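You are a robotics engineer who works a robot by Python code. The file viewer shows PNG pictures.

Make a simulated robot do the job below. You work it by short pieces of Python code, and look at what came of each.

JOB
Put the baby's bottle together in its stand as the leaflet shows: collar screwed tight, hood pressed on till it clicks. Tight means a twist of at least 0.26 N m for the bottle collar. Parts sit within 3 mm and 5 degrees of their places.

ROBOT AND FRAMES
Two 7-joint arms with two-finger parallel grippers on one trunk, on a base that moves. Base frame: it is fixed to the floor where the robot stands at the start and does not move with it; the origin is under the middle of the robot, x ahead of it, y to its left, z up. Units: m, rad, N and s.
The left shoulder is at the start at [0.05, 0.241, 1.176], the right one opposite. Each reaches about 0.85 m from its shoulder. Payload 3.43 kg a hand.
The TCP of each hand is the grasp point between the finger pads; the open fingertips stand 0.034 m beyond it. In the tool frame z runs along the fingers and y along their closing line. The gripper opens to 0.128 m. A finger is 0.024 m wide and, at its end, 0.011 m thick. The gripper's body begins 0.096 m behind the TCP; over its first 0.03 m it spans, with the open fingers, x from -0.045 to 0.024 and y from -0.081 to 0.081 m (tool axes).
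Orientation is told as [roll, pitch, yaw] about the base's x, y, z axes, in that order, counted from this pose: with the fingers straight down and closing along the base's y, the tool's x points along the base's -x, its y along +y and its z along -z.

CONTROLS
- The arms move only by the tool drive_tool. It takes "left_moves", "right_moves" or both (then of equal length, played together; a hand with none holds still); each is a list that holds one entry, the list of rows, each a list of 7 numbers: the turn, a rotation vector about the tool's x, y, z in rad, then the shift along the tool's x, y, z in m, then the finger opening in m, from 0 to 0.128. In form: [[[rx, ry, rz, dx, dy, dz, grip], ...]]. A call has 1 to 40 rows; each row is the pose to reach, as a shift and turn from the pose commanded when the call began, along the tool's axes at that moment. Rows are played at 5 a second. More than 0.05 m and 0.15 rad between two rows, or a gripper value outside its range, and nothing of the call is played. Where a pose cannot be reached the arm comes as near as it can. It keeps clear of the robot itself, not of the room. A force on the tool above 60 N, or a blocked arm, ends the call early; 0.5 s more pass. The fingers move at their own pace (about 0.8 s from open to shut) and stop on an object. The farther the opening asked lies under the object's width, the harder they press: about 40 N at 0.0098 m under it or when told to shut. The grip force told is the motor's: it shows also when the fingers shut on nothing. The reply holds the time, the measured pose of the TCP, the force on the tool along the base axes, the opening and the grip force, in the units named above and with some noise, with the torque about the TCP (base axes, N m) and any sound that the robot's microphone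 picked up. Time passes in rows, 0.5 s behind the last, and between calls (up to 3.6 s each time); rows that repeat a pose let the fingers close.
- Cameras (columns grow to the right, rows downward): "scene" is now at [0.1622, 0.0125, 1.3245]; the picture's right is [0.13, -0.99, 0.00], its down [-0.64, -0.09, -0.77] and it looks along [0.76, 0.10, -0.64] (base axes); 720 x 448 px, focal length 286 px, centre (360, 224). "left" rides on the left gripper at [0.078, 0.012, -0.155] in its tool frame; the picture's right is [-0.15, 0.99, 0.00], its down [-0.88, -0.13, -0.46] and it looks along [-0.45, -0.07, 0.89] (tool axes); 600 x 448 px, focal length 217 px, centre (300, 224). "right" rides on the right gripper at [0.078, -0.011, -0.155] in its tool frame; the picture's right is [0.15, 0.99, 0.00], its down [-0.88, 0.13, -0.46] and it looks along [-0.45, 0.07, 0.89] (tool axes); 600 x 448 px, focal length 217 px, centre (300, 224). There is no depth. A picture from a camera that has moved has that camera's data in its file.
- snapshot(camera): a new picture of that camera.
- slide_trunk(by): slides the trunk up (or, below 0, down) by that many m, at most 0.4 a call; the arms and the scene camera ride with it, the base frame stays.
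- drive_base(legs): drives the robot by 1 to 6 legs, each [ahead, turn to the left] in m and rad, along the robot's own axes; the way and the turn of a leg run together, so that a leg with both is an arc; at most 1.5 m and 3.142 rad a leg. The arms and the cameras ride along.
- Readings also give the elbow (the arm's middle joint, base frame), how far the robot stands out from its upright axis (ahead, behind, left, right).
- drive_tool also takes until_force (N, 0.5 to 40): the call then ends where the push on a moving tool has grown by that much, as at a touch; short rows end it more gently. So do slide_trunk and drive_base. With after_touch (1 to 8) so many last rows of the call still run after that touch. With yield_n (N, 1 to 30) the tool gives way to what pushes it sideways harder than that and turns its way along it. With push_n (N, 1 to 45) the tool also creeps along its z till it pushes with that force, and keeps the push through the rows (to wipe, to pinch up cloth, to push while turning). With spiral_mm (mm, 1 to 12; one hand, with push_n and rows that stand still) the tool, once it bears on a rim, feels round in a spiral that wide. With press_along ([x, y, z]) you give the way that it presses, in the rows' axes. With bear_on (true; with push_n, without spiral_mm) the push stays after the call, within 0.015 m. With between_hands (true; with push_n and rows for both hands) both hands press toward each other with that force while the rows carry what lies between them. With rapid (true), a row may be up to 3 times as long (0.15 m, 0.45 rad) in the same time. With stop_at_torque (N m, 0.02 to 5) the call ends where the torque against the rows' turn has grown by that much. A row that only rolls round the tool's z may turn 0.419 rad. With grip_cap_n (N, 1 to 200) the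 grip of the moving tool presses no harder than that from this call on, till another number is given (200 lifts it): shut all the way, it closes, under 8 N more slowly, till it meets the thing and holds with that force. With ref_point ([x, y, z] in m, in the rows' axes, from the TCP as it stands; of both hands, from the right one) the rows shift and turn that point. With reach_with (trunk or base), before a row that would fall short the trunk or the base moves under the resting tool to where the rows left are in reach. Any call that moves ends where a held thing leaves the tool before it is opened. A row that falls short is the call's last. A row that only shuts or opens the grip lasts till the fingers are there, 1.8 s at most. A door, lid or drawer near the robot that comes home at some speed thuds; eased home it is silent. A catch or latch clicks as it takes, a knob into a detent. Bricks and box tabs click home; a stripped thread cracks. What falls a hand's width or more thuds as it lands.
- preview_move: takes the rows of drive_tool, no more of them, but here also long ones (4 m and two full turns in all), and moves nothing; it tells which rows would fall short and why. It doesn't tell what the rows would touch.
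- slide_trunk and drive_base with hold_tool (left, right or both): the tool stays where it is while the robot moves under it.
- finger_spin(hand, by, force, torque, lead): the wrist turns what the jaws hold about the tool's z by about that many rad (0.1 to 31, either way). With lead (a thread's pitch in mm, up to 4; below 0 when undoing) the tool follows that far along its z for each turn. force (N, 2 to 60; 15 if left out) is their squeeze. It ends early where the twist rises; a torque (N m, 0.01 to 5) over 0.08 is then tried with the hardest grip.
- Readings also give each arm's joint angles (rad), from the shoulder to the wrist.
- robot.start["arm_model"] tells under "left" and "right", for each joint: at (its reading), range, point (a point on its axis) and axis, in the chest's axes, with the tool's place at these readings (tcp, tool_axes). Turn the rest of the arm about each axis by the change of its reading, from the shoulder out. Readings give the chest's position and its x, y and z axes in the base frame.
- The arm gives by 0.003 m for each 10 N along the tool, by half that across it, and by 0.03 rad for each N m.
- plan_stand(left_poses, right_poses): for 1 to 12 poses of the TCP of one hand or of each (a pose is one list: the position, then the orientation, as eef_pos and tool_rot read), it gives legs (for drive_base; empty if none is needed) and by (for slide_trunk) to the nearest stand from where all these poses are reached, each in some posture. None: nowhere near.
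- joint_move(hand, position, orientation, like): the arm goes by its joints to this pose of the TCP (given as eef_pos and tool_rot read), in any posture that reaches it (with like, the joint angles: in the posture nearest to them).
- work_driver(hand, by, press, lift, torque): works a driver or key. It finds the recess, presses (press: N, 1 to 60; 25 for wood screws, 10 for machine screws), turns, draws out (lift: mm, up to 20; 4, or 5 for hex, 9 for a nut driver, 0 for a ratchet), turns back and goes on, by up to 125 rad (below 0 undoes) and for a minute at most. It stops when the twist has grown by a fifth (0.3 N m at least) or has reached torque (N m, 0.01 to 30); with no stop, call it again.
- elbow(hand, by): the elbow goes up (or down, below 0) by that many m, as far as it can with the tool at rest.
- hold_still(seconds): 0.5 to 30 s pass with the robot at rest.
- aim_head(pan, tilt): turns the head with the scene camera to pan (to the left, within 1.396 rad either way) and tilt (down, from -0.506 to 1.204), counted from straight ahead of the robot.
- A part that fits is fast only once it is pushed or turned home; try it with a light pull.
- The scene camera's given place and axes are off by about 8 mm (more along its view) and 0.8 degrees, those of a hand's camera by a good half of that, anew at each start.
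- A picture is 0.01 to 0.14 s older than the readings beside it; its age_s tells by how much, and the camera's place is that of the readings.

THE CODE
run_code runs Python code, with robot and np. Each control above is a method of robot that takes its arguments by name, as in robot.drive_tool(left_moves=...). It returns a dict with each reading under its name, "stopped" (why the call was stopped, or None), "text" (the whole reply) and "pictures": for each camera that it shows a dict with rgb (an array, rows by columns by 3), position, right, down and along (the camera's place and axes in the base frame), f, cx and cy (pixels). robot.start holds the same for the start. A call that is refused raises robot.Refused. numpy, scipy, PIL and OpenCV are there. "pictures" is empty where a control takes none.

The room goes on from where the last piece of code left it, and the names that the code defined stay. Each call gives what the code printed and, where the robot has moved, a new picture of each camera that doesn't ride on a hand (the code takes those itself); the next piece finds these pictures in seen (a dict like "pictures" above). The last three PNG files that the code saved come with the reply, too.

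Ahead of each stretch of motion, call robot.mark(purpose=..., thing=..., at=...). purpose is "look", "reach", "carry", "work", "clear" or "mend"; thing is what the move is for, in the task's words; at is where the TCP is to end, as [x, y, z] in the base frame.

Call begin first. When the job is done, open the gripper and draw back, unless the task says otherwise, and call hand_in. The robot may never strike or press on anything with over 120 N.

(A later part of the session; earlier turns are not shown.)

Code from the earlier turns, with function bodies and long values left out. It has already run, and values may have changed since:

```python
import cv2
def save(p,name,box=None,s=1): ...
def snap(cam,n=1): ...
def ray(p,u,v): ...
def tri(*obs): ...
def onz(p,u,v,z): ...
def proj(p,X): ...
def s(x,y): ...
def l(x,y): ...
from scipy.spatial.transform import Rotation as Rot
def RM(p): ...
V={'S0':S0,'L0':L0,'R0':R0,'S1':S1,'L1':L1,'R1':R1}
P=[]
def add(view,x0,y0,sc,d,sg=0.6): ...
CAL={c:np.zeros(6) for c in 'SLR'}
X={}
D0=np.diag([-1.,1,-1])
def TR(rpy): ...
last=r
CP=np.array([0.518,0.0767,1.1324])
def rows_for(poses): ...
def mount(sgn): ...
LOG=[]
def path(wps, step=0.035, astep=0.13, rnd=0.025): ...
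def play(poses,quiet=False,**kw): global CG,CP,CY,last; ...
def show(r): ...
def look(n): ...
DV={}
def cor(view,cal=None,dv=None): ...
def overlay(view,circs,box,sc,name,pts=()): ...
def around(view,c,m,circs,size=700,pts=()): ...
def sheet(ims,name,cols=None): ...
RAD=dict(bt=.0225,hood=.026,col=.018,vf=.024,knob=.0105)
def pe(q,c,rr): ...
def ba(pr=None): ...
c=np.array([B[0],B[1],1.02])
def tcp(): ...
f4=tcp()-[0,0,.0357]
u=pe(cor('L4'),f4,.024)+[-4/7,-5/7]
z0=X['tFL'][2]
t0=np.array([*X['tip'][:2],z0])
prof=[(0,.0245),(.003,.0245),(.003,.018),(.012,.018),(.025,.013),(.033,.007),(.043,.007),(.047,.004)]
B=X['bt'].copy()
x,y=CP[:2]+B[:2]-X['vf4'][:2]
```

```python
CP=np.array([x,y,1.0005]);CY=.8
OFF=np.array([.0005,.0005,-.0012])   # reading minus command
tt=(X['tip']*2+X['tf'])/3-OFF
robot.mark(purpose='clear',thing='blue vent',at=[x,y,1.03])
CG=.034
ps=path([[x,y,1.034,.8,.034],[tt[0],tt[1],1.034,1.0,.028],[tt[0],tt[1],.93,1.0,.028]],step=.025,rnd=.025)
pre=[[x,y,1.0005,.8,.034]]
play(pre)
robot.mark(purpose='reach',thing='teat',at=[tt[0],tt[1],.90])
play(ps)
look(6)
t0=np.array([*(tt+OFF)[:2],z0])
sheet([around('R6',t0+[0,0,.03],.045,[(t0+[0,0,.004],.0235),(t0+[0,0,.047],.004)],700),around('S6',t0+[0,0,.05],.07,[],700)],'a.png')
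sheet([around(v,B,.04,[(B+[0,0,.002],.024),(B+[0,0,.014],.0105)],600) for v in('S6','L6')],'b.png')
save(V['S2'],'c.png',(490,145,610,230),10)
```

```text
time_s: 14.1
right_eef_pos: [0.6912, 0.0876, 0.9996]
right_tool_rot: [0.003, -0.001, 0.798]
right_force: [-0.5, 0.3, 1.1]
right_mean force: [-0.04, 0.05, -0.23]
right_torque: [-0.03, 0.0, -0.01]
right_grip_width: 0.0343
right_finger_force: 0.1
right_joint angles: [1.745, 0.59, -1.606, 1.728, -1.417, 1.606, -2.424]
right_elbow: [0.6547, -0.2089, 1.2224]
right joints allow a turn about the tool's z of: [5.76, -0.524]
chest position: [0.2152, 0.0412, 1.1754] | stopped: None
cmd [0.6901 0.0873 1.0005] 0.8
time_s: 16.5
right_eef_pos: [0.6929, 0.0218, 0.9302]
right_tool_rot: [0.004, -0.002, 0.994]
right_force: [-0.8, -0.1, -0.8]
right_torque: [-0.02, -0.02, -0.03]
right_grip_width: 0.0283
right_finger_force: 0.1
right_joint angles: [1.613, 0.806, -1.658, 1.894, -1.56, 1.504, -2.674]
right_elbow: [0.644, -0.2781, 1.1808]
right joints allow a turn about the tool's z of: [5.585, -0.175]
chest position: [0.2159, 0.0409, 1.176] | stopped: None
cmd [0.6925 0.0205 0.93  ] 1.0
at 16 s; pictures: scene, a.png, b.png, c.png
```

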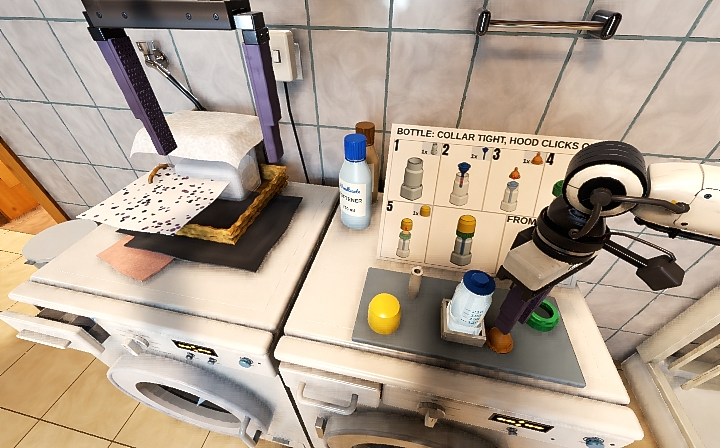

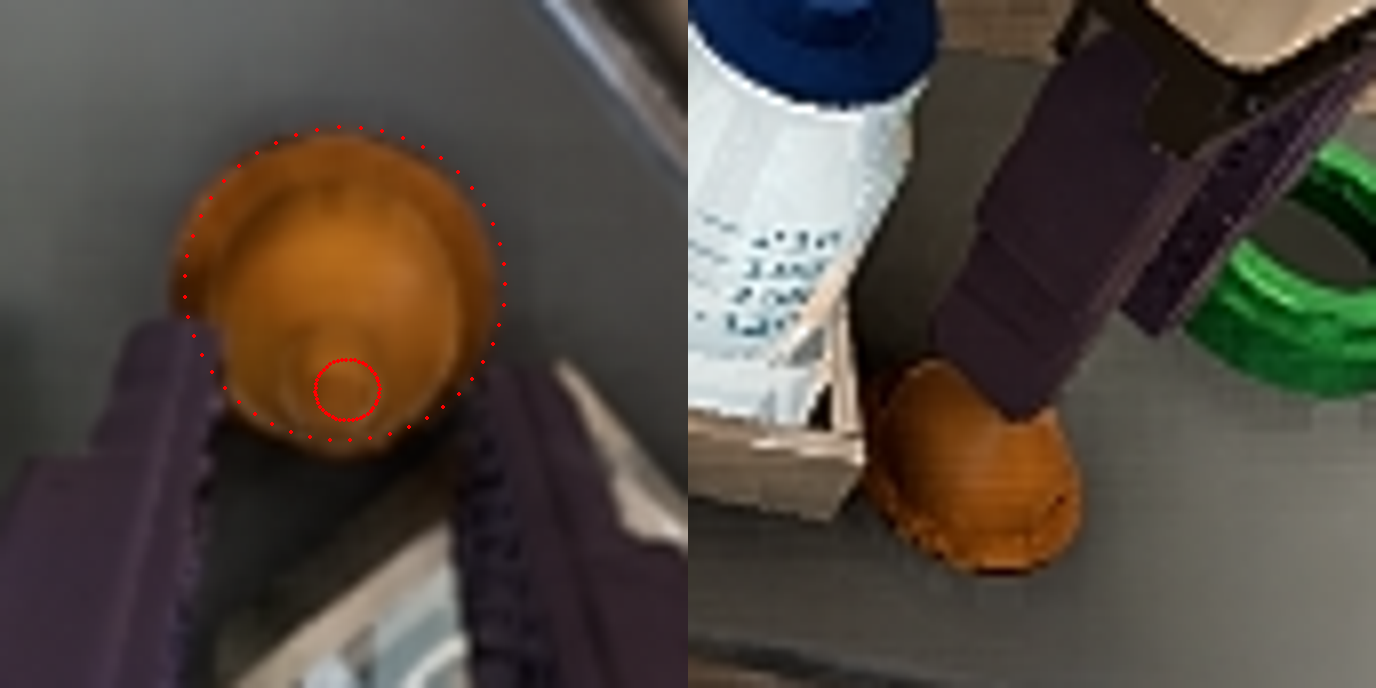

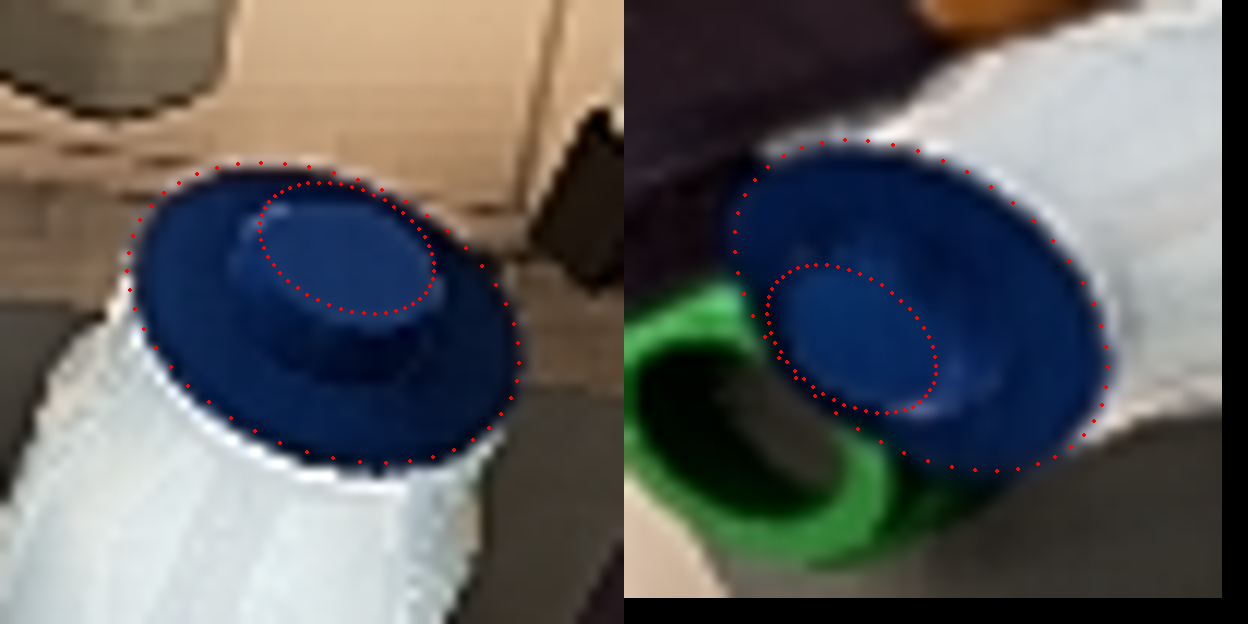

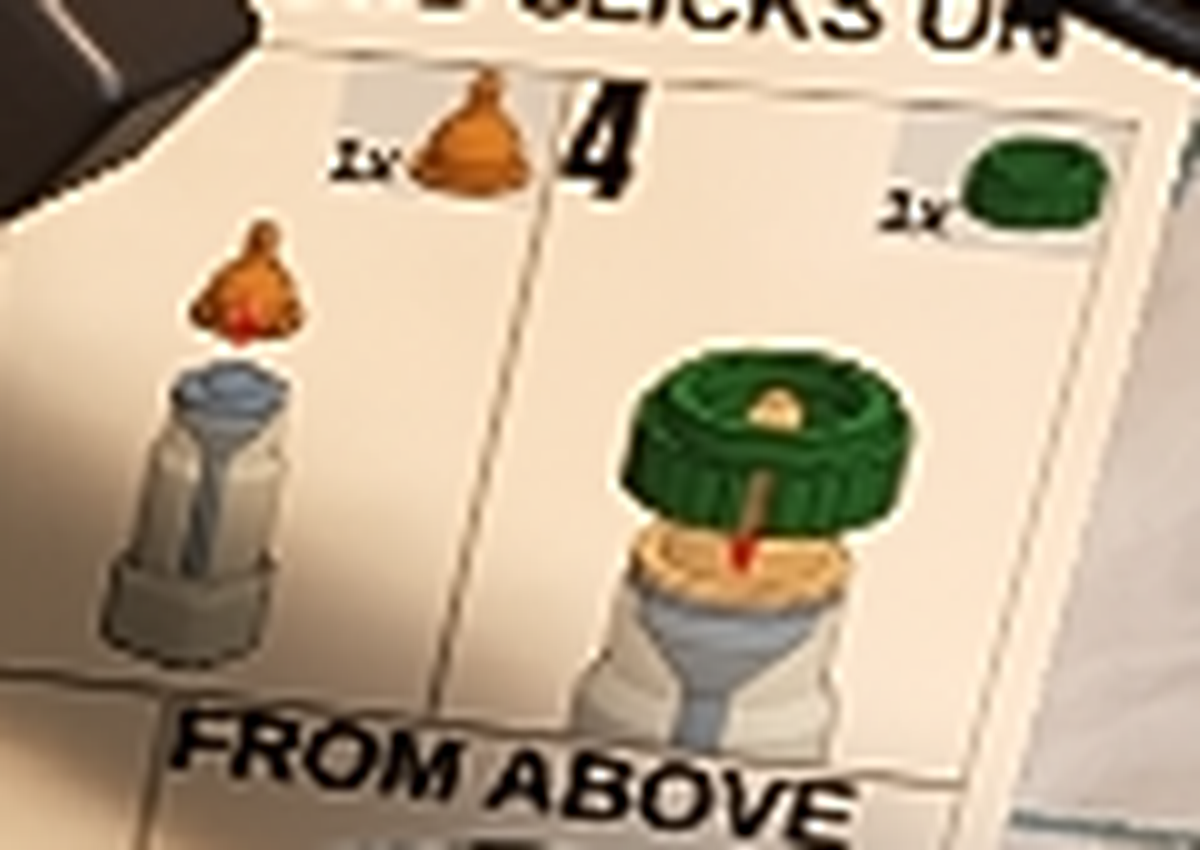

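```python
def enh(v,g=.7):
    p=dict(V[v]);p['rgb']=(255*(p['rgb']/255.)**g).astype(np.uint8);return p
save(enh('R6'),'a.png',(100,110,400,280),6)
c0=np.array([*X['col'][:2],z0])
cs=[(c0,.031),(c0+[0,0,.017],.031),(c0+[0,0,.0246],.027),(c0+[0,0,.0246],.018)]
sheet([around(v,c0+[0,0,.012],.05,k,600) for k in([],cs) for v in('S2','R6','R2')],'b.png',3)
```

```text
at 16 s; pictures: a.png, b.png
```

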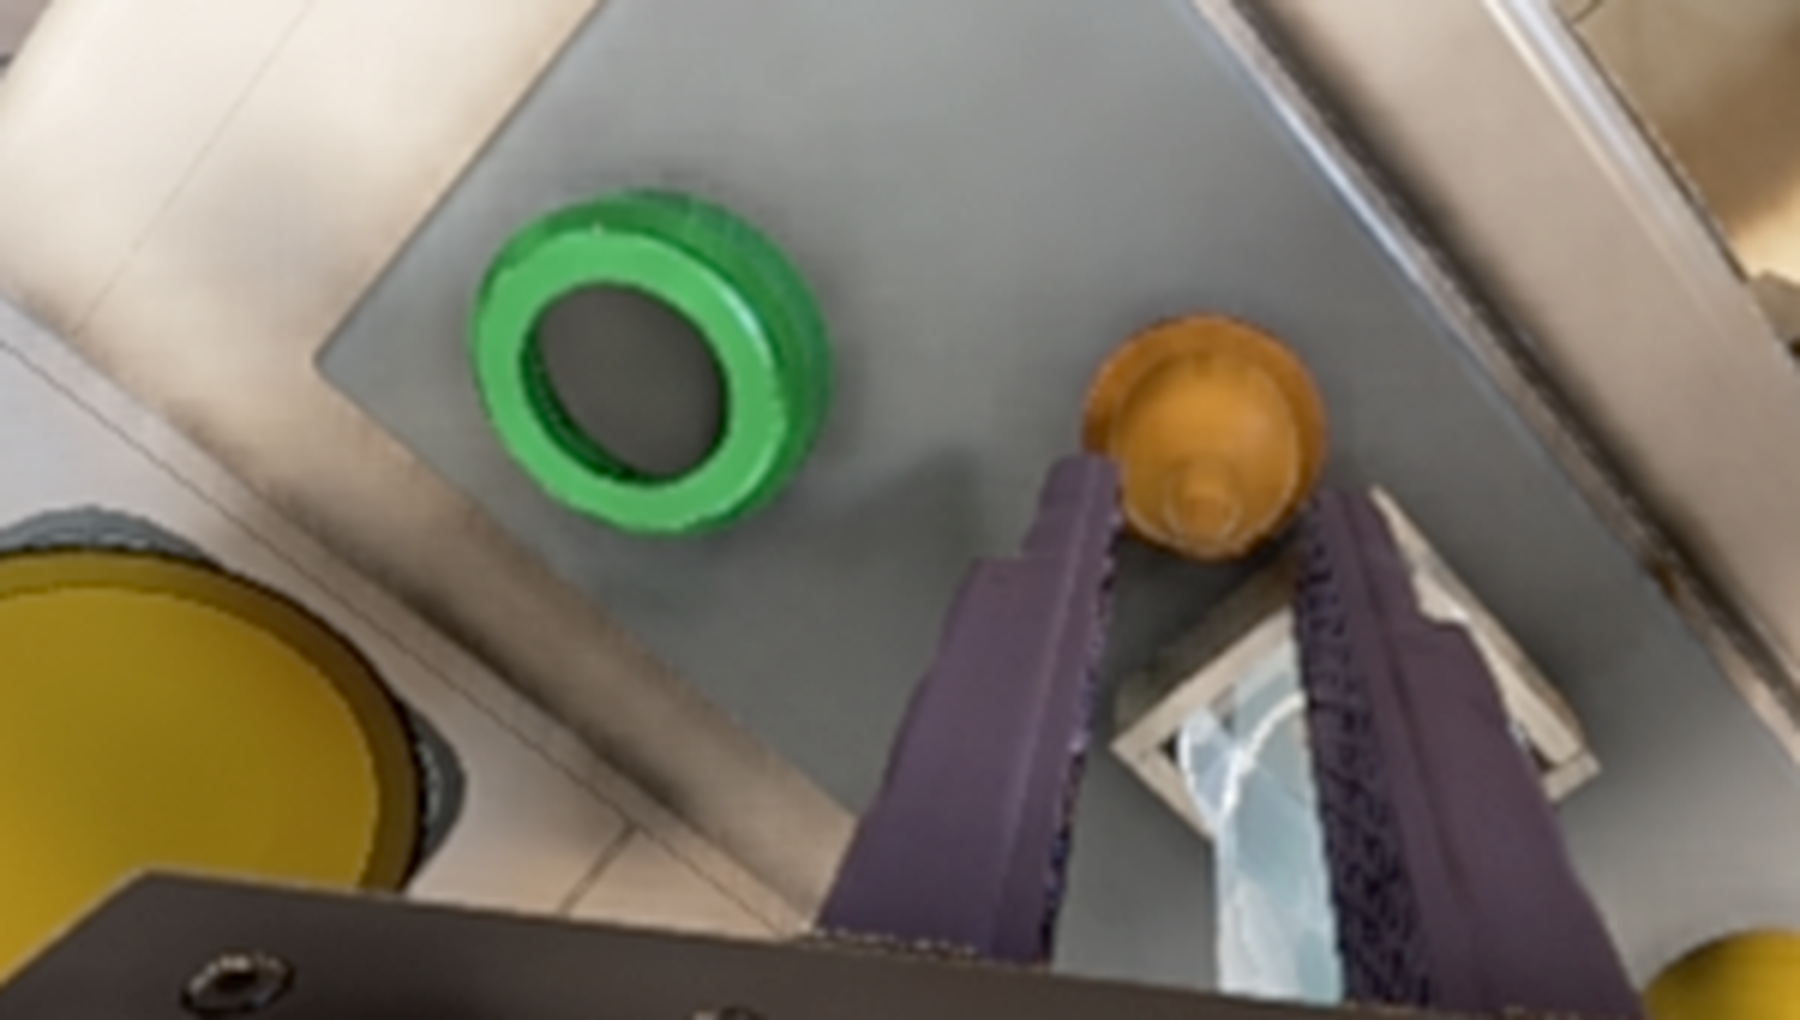

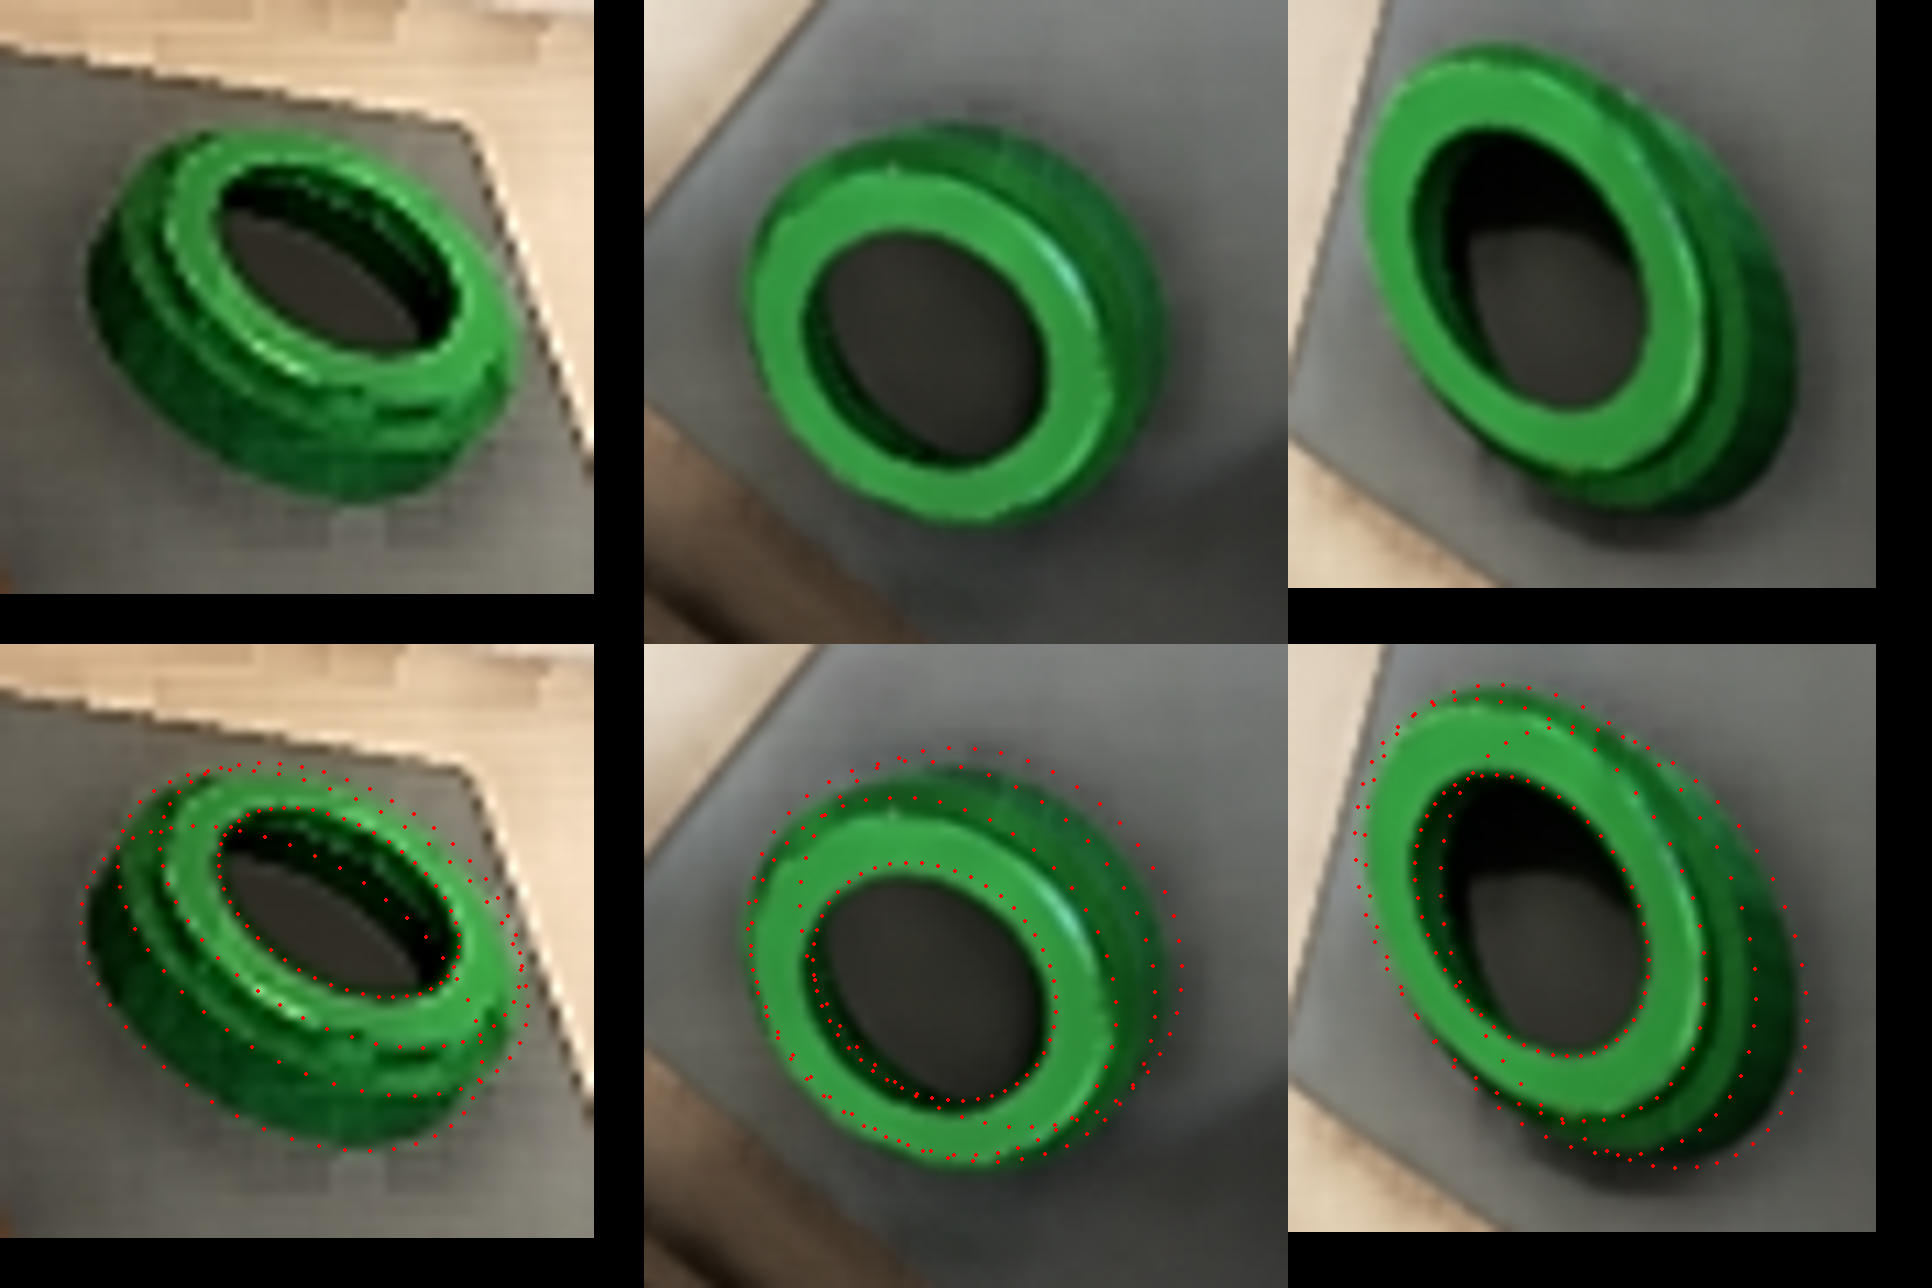

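```python
n6=snap('right',5)
print(n6['position']-V['R6']['position'],cv2.phaseCorrelate(n6['rgb'][110:200,150:270].mean(2),V['R6']['rgb'][110:200,150:270].mean(2)))
for a,b,bx in(('S2','S6',(slice(100,330),slice(200,400))),('S1','S2',(slice(100,330),slice(200,390))),('L1','L6',(slice(60,200),slice(220,560)))):
    print(a,b,cv2.phaseCorrelate(V[a]['rgb'][bx].mean(2),V[b]['rgb'][bx].mean(2)))
add('R6',100,110,6,dict(col=(624,382),tBR=(312,365),tf=(1205,439),tip=(1203,514),sFR=(1372,482),sFL=(1603,768),sBR=(1110,748),lfM=(636,826)),.4)
add('R4',250,100,10,dict(sBR=(228,620)),.4)
ba(['bt','hood','col','vf','vf4','knob','tip','tf','tFL','sFR','sBL','sBR','sFL']);print(CAL);print(DV)
def tooltrue(v):
    q=cor(v);m=cor('Rt');T=RM(q)@RM(m).T;return q['position']-T@m['position'],T
for v in('R2','R3','R4','R6'):
    p,T=tooltrue(v);print(v,p,Rot.from_matrix(T@D0).as_euler('xyz'))
for o in P:
    if o[1]=='R6': print(o[0],pe(cor('R6'),X[o[0]],RAD.get(o[0]))-o[2:4])
```

```text
[0. 0. 0.] ((-0.004093324858082781, 0.015167771867538704), 1.0045215422148273)
S2 S6 ((-0.005733653742950651, 0.08406688258787653), 0.8301239747387515)
S1 S2 ((0.036295191998732435, 0.20107281872773797), 0.9237494876702391)
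L1 L6 ((-0.14862731476912927, -0.0674703905493601), 0.9995921318848326)
rms 0.8693220440486934 10.845184103572194
bt [0.69   0.0866 0.9607] [0.0005 0.0004 0.001 ]
col [ 0.7795 -0.0358  0.8592] [0.0009 0.0007 0.0013]
hood [0.6332 0.2144 0.8824] [0.0006 0.0006 0.0012]
knob [0.7121 0.1874 0.9487] [0.0007 0.0005 0.0012]
sBL [0.7137 0.1309 0.8613] [0.0008 0.0006 0.0017]
sBR [0.7333 0.0625 0.8663] [0.001  0.0011 0.0025]
sFL [0.6462 0.1099 0.8627] [0.0006 0.0005 0.0011]
sFR [0.6679 0.0414 0.8578] [0.0007 0.0006 0.0015]
tFL [0.5744 0.249  0.8343] [0.0007 0.0007 0.0011]
tf [0.6933 0.0214 0.8408] [0.0008 0.0007 0.0019]
tip [0.694  0.0214 0.881 ] [0.0007 0.0005 0.0011]
vf [0.7119 0.1877 0.9381] [0.0007 0.0006 0.0012]
vf4 [0.6892 0.0855 1.0666] [0.0006 0.0005 0.001 ]
{'S': array([-0.0068,  0.0034,  0.0029, -0.0002,  0.0096,  0.0019]), 'L': array([ 0.0002, -0.004 ,  0.0039, -0.0043, -0.0014,  0.0091]), 'R': array([-0.005 , -0.002 ,  0.0007, -0.0012,  0.0046, -0.0005])}
{'L0': array([ 0.    ,  0.0012, -0.0001,  0.0005,  0.0001,  0.    ]), 'L1': array([-0.0001, -0.0013, -0.0001, -0.0005,  0.0001, -0.0004]), 'R0': array([ 0.0001, -0.0002, -0.0001, -0.0001, -0.    ,  0.    ]), 'R1': array([-0.0005, -0.0005,  0.    , -0.0002,  0.0002, -0.    ]), 'R2': array([-0.0001, -0.0003, -0.0006, -0.0005, -0.0002,  0.0003]), 'S0': array([-0.0007,  0.0003,  0.    ,  0.    ,  0.0003, -0.    ]), 'S1': array([ 0.0006, -0.0002,  0.    , -0.    , -0.0002,  0.    ]), 'R3': array([-0.0001,  0.0003, -0.0011, -0.0001,  0.0002,  0.0001]), 'R4': array([ 0.0004, -0.0002,  0.0002, -0.0003, -0.0002,  0.0001]), 'R6': array([ 0.0004,  0.0006,  0.0011,  0.0011, -0.0002, -0.0003])}
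R2 [0.711  0.1911 1.0152] [-0.0017 -0.0015  0.7994]
R3 [0.7133 0.1893 0.9761] [0.0053 0.0013 0.7975]
R4 [0.6907 0.0868 1.1045] [ 0.0034 -0.0029  0.7976]
R6 [0.6934 0.022  0.9297] [ 0.0023 -0.0008  0.9935]
col [ 0.095  -0.1625]
tBR [ 0.0266 -0.2822]
tf [ 0.1076 -0.4966]
tip [0.0055 0.0331]
sFR [0.6243 4.3381]
sFL [ 0.0238 -0.0823]
sBR [-0.3081  0.0735]
lfM [-0.1044 -0.1339]
at 16 s; pictures: none, as the robot has not moved
```

```python
P[:]=[o for o in P if not(o[0]=='sFR' and o[1]=='R6')]
ba(['bt','hood','col','tip','tf','tFL','sFR','sBL','sBR','sFL'])
p,T=tooltrue('R6');tipnow=p+T@[0,0,.028];print(tipnow)
d=((X['tip']*2+X['tf'])/3-tipnow)[:2];print(d);assert np.linalg.norm(d)<.003
x,y=CP[:2]+d;zg=X['tip'][2]-.0135+.034+.0003
robot.mark(purpose='reach',thing='teat',at=[x,y,zg])
play(np.vstack([path([[x,y,zg,1.0,.026]],step=.015),[[x,y,zg,1.0,0]]]),grip_cap_n=14)
look(7)
t0=np.array([*X['tip'][:2],z0])
sheet([around('R7',t0+[0,0,.03],.045,[(X['tf'],.0235),(X['tip'],.004)],700),around('S7',t0+[0,0,.03],.06,[(X['tf'],.0235)],700)],'a.png')
```

```text
rms 0.5833152825111794 2.12552955743296
bt [0.6899 0.0866 0.961 ] [0.0005 0.0004 0.001 ]
col [ 0.7797 -0.0361  0.859 ] [0.0009 0.0007 0.0012]
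hood [0.6332 0.2144 0.8827] [0.0006 0.0006 0.0012]
sBL [0.7136 0.1309 0.8616] [0.0008 0.0006 0.0017]
sBR [0.7337 0.0627 0.865 ] [0.001  0.0011 0.0025]
sFL [0.6462 0.1098 0.8623] [0.0006 0.0005 0.0011]
sFR [0.6669 0.0431 0.8625] [0.0007 0.0006 0.0014]
tFL [0.5744 0.2489 0.8344] [0.0007 0.0007 0.0011]
tf [0.6935 0.0212 0.8402] [0.0008 0.0007 0.0018]
tip [0.6941 0.0212 0.8806] [0.0006 0.0006 0.0011]
[0.6935 0.0217 0.9014]
[ 0.0004 -0.0005]
time_s: 19.2
right_eef_pos: [0.6937, 0.0205, 0.8994]
right_tool_rot: [0.001, -0.001, 0.996]
right_force: [0.5, -0.3, 0.2]
right_torque: [-0.02, -0.03, -0.02]
right_grip_width: 0.0113
right_finger_force: 14.3
right_joint angles: [1.559, 0.803, -1.684, 1.887, -1.614, 1.457, -2.674]
right_elbow: [0.6406, -0.2753, 1.1691]
right joints allow a turn about the tool's z of: [5.585, -0.175]
chest position: [0.2159, 0.0409, 1.176] | stopped: None
cmd [0.6929 0.02   0.9014] 1.0
at 19 s; pictures: scene, a.png
```

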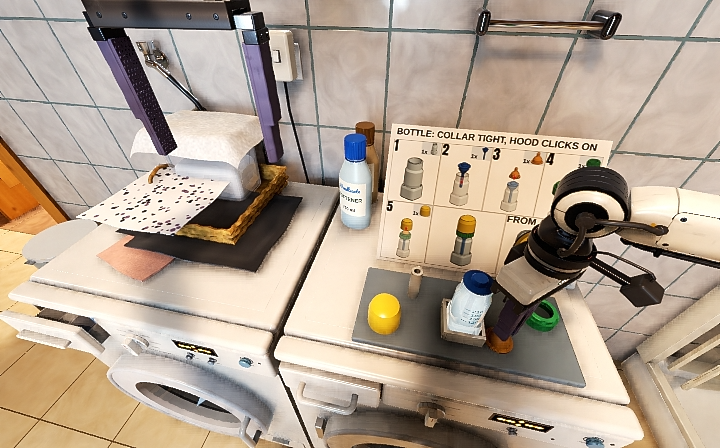

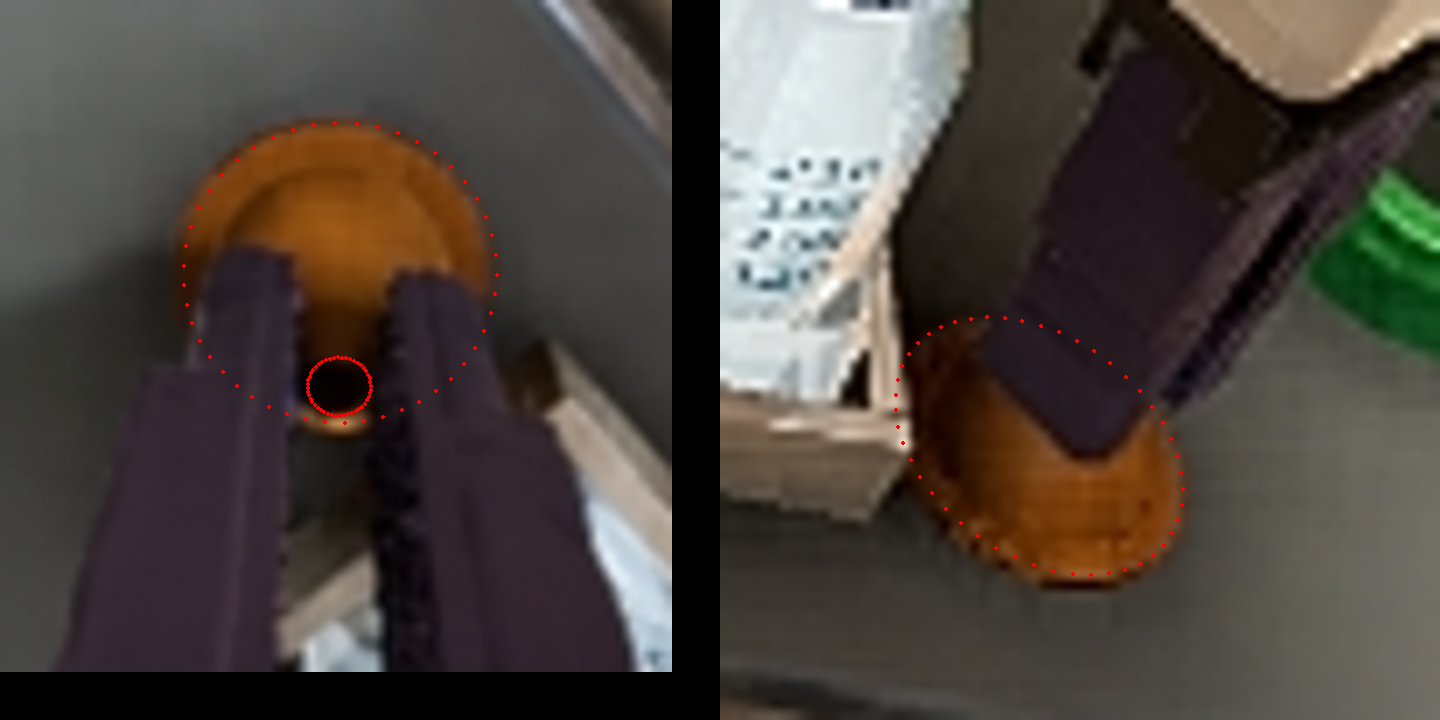

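```python
B=X['bt'].copy()
tc=(X['tip']+X['tf'])/2
x,y=CP[:2]+B[:2]-tc[:2]
robot.mark(purpose='carry',thing='teat',at=[x,y,1.03])
ps=path([[CP[0],CP[1],1.064,1.0,0],[x,y,1.064,1.0,0],[x,y,1.047,1.0,0]],step=.028,rnd=.032)
play(ps)
look(8)
f8=np.array([B[0],B[1],.98+.004])
sheet([around(v,f8,.045,k,600) for k in([],[(f8,.024),(B+[0,0,.002],.024)]) for v in('R8','S8','L8')],'a.png',3)
```

```text
time_s: 21.8
right_eef_pos: [0.6911, 0.0858, 1.0453]
right_tool_rot: [0.001, 0.001, 0.996]
right_force: [0.6, 0.9, -0.3]
right_torque: [0.02, -0.01, -0.02]
right_grip_width: 0.0113
right_finger_force: 14.7
right_joint angles: [1.799, 0.579, -1.536, 1.693, -1.358, 1.705, -2.628]
right_elbow: [0.6532, -0.2049, 1.2393]
right joints allow a turn about the tool's z of: [5.934, -0.349]
chest position: [0.2148, 0.0422, 1.1743] | stopped: None
cmd [0.689  0.0854 1.047 ] 1.0
at 22 s; pictures: scene, a.png
```

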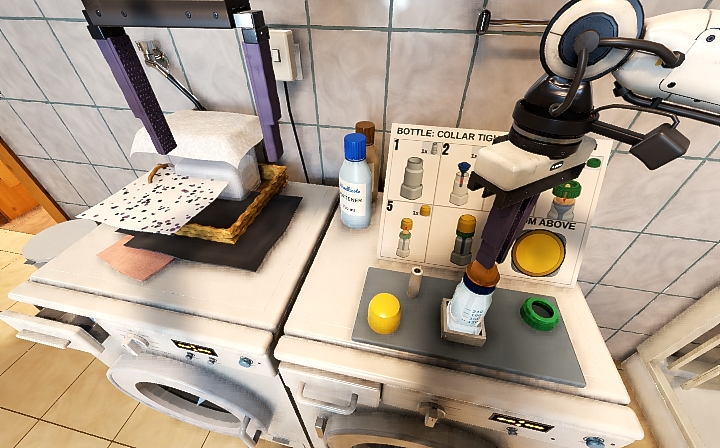

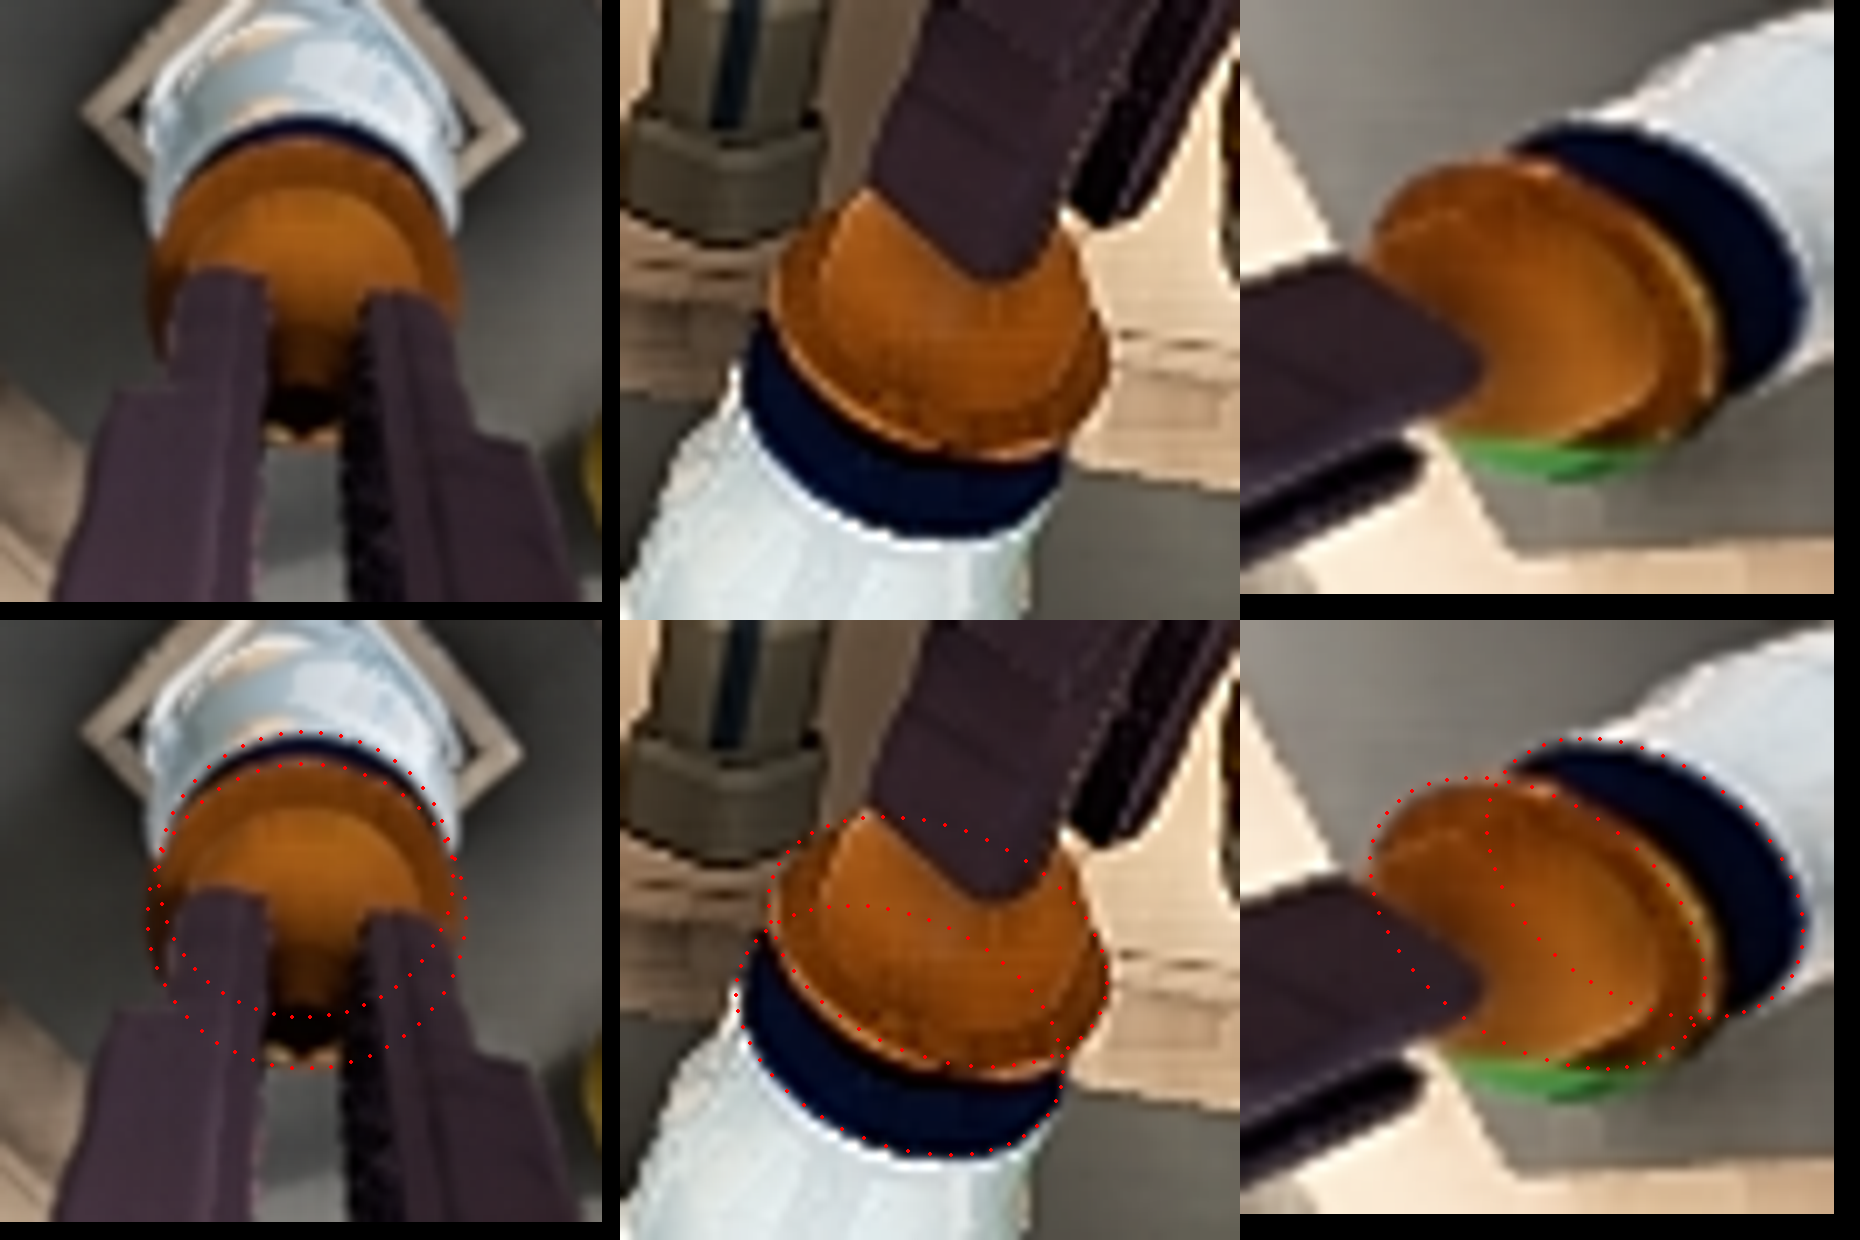

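```python
play([[x,y,z,1.0,0] for z in (1.043,1.039,1.035,1.033,1.0315,1.030,1.0285,1.027,1.0255)],until_force=2.5)
look(9)
f9=B+[0,0,.005]
sheet([around(v,f9,.045,k,600) for k in([],[(f9,.024)]) for v in('R9','S9','L9')],'a.png',3)
```

```text
time_s: 24.0
right_eef_pos: [0.6902, 0.0865, 1.0291]
right_tool_rot: [0.001, -0.001, 0.996]
right_force: [-0.5, 0.2, -0.1]
right_torque: [0.01, 0.01, 0.0]
right_grip_width: 0.0113
right_finger_force: 14.4
right_joint angles: [1.787, 0.586, -1.571, 1.71, -1.374, 1.663, -2.627]
right_elbow: [0.6506, -0.2121, 1.2337]
right joints allow a turn about the tool's z of: [5.934, -0.349]
chest position: [0.2148, 0.0422, 1.1742]
stopped in row 8 (right hand): the force on the tool changed by as much as was asked; the commanded pose now lies on the row's line, as far along as the tool got | stopped: stopped in row 8 (right hand): the force on the tool changed by as much as was asked; the commanded pose now lies on the row's line, as far along as the tool got
cmd [0.6902 0.0865 1.0291] 0.9960000000000004
at 24 s; pictures: scene, a.png
```

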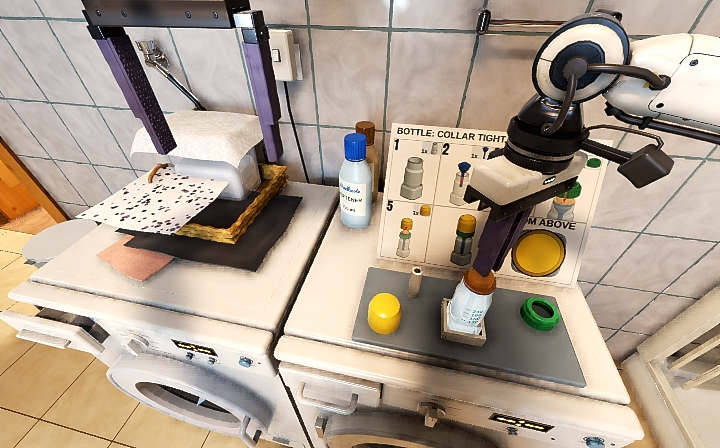

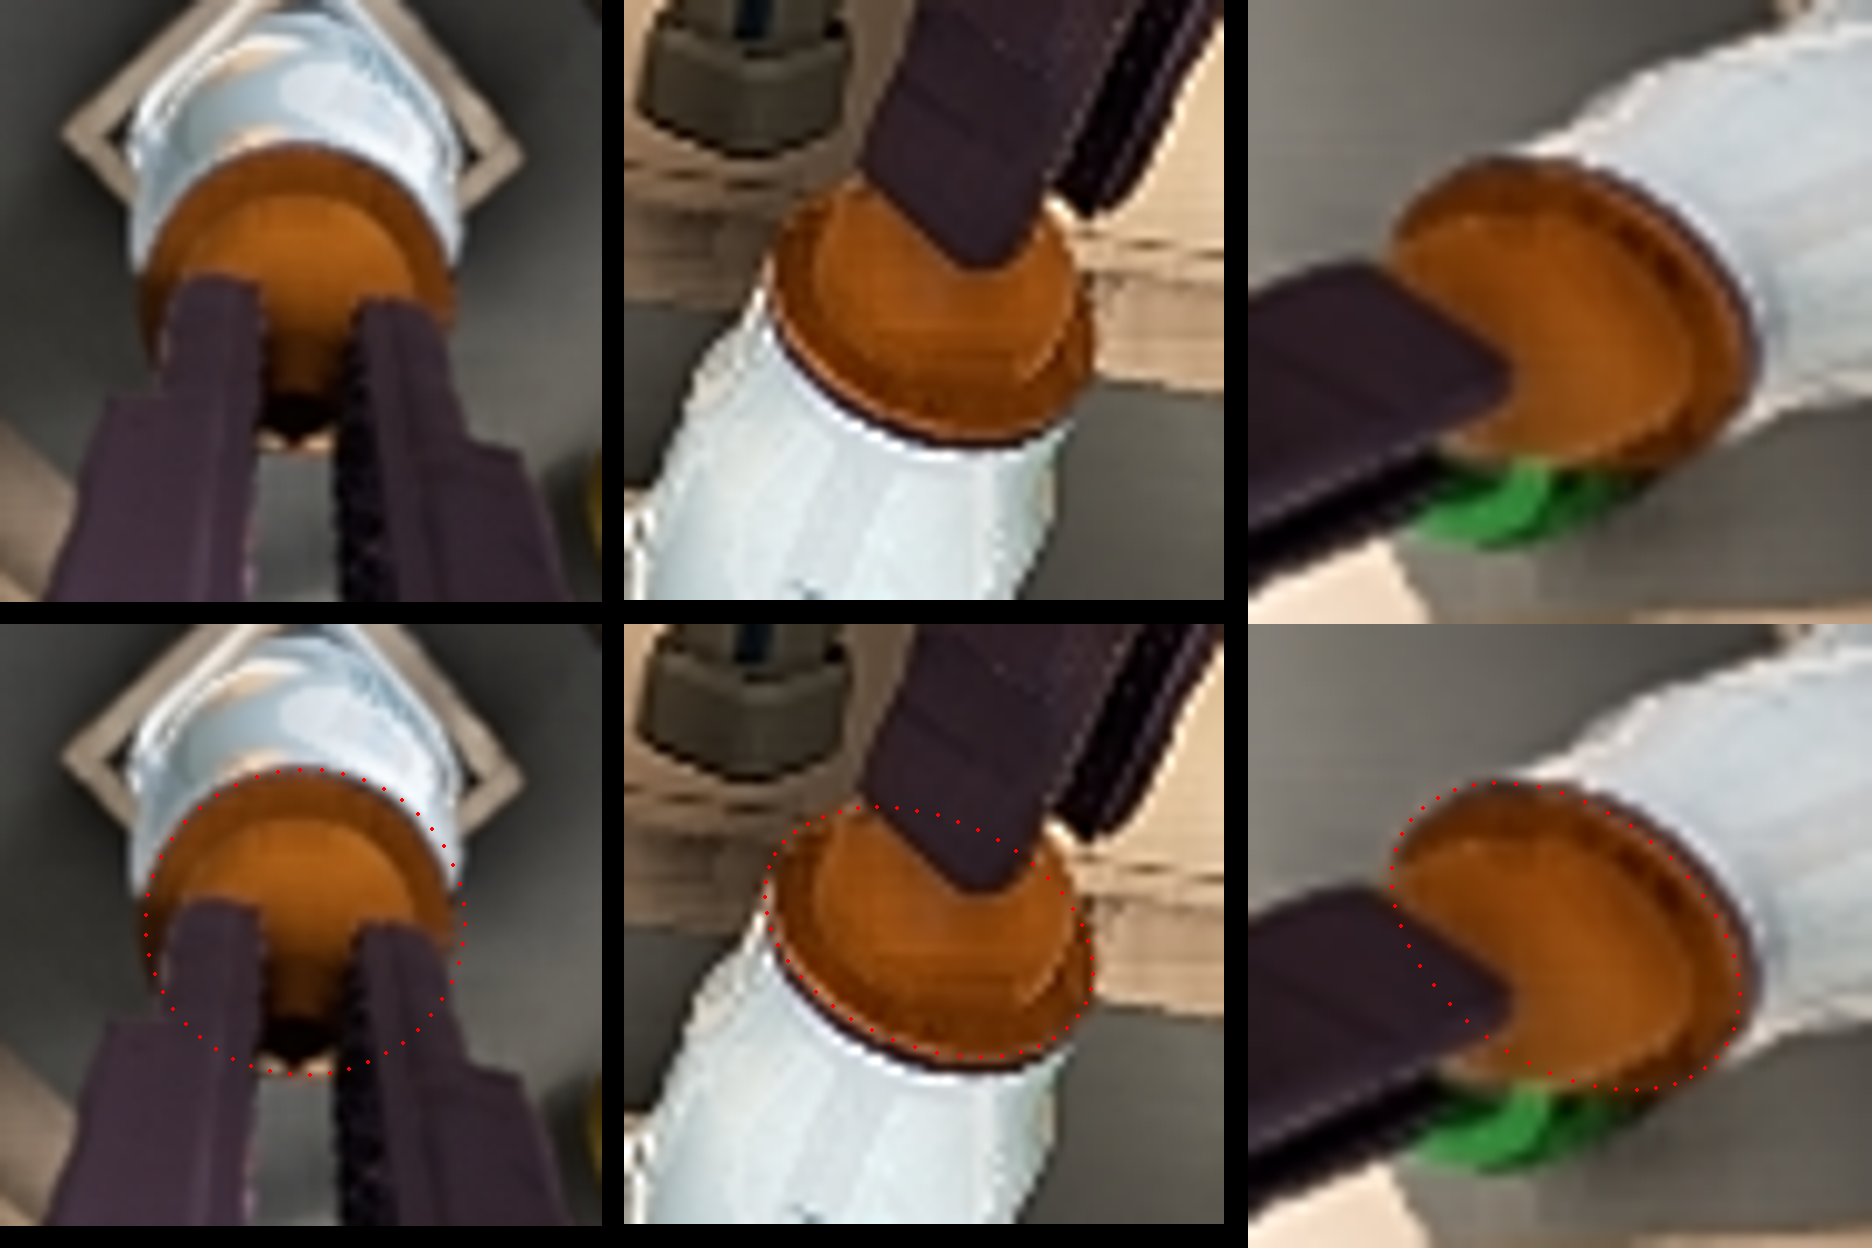

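```python
CP=np.array([x,y,1.0302]);CY=1.0
BC=np.array([x,y])   # command that centres the hand on the bottle
OFF=np.array([.0008,.0008,-.001])
cc=X['col']-OFF
robot.mark(purpose='clear',thing='teat',at=[x,y,1.065])
play([[x,y,1.0302,1.0,.03]])
robot.mark(purpose='reach',thing='bottle collar',at=[cc[0],cc[1],.872])
ps=path([[x,y,1.069,1.0,.04],[x+.04,y-.054,1.069,.95,.065],[cc[0],cc[1],.99,.85,.08],[cc[0],cc[1],.912,.85,.08]],step=.03,rnd=.028)
print(ps[:7])
play(ps)
look(10)
c0=np.array([*X['col'][:2],z0])
cs=[(c0,.0305),(X['col'],.018)]
sheet([around(v,c0+[0,0,.02],.055,cs,800) for v in('R10','S10')],'a.png')
sheet([around(v,B+[0,0,.02],.05,[(f9,.024),(B+[0,0,.048],.004)],600) for v in('S10','L10')],'b.png')
save(enh('R10'),'c.png',(150,110,450,280),6)
```

```text
time_s: 24.5
right_eef_pos: [0.6902, 0.0866, 1.0291]
right_tool_rot: [0.001, -0.001, 0.996]
right_force: [0.3, 1.3, 0.3]
right_mean force: [-0.06, -0.11, 0.33]
right_torque: [0.0, -0.02, -0.02]
right_grip_width: 0.0303
right_finger_force: 0.1
right_joint angles: [1.787, 0.586, -1.571, 1.71, -1.374, 1.663, -2.627]
right_elbow: [0.6506, -0.2121, 1.2337]
right joints allow a turn about the tool's z of: [5.934, -0.349]
chest position: [0.2148, 0.0423, 1.1742] | stopped: None
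cmd [0.689  0.0854 1.0302] 1.0
[[ 0.689   0.0854  1.0408  1.      0.0327]
 [ 0.6913  0.0823  1.0613  0.9972  0.0394]
 [ 0.7066  0.0616  1.069   0.978   0.051 ]
 [ 0.723   0.0395  1.0668  0.9566  0.0608]
 [ 0.7376  0.0196  1.0548  0.9325  0.0675]
 [ 0.7497  0.0031  1.0362  0.9085  0.0712]
 [ 0.7616 -0.0132  1.0173  0.8846  0.0748]]
time_s: 27.4
right_eef_pos: [0.7794, -0.0369, 0.9095]
right_tool_rot: [0.0, -0.003, 0.848]
right_force: [-0.3, 0.4, 0.2]
right_torque: [-0.03, 0.01, 0.0]
right_grip_width: 0.0782
right_finger_force: 0.1
right_joint angles: [1.576, 0.885, -1.667, 1.632, -1.574, 1.477, -2.866]
right_elbow: [0.6307, -0.2962, 1.171]
right joints allow a turn about the tool's z of: [5.76, 0.0]
chest position: [0.2157, 0.0416, 1.1745] | stopped: None
cmd [ 0.7789 -0.0369  0.912 ] 0.85
at 27 s; pictures: scene, a.png, b.png, c.png
```

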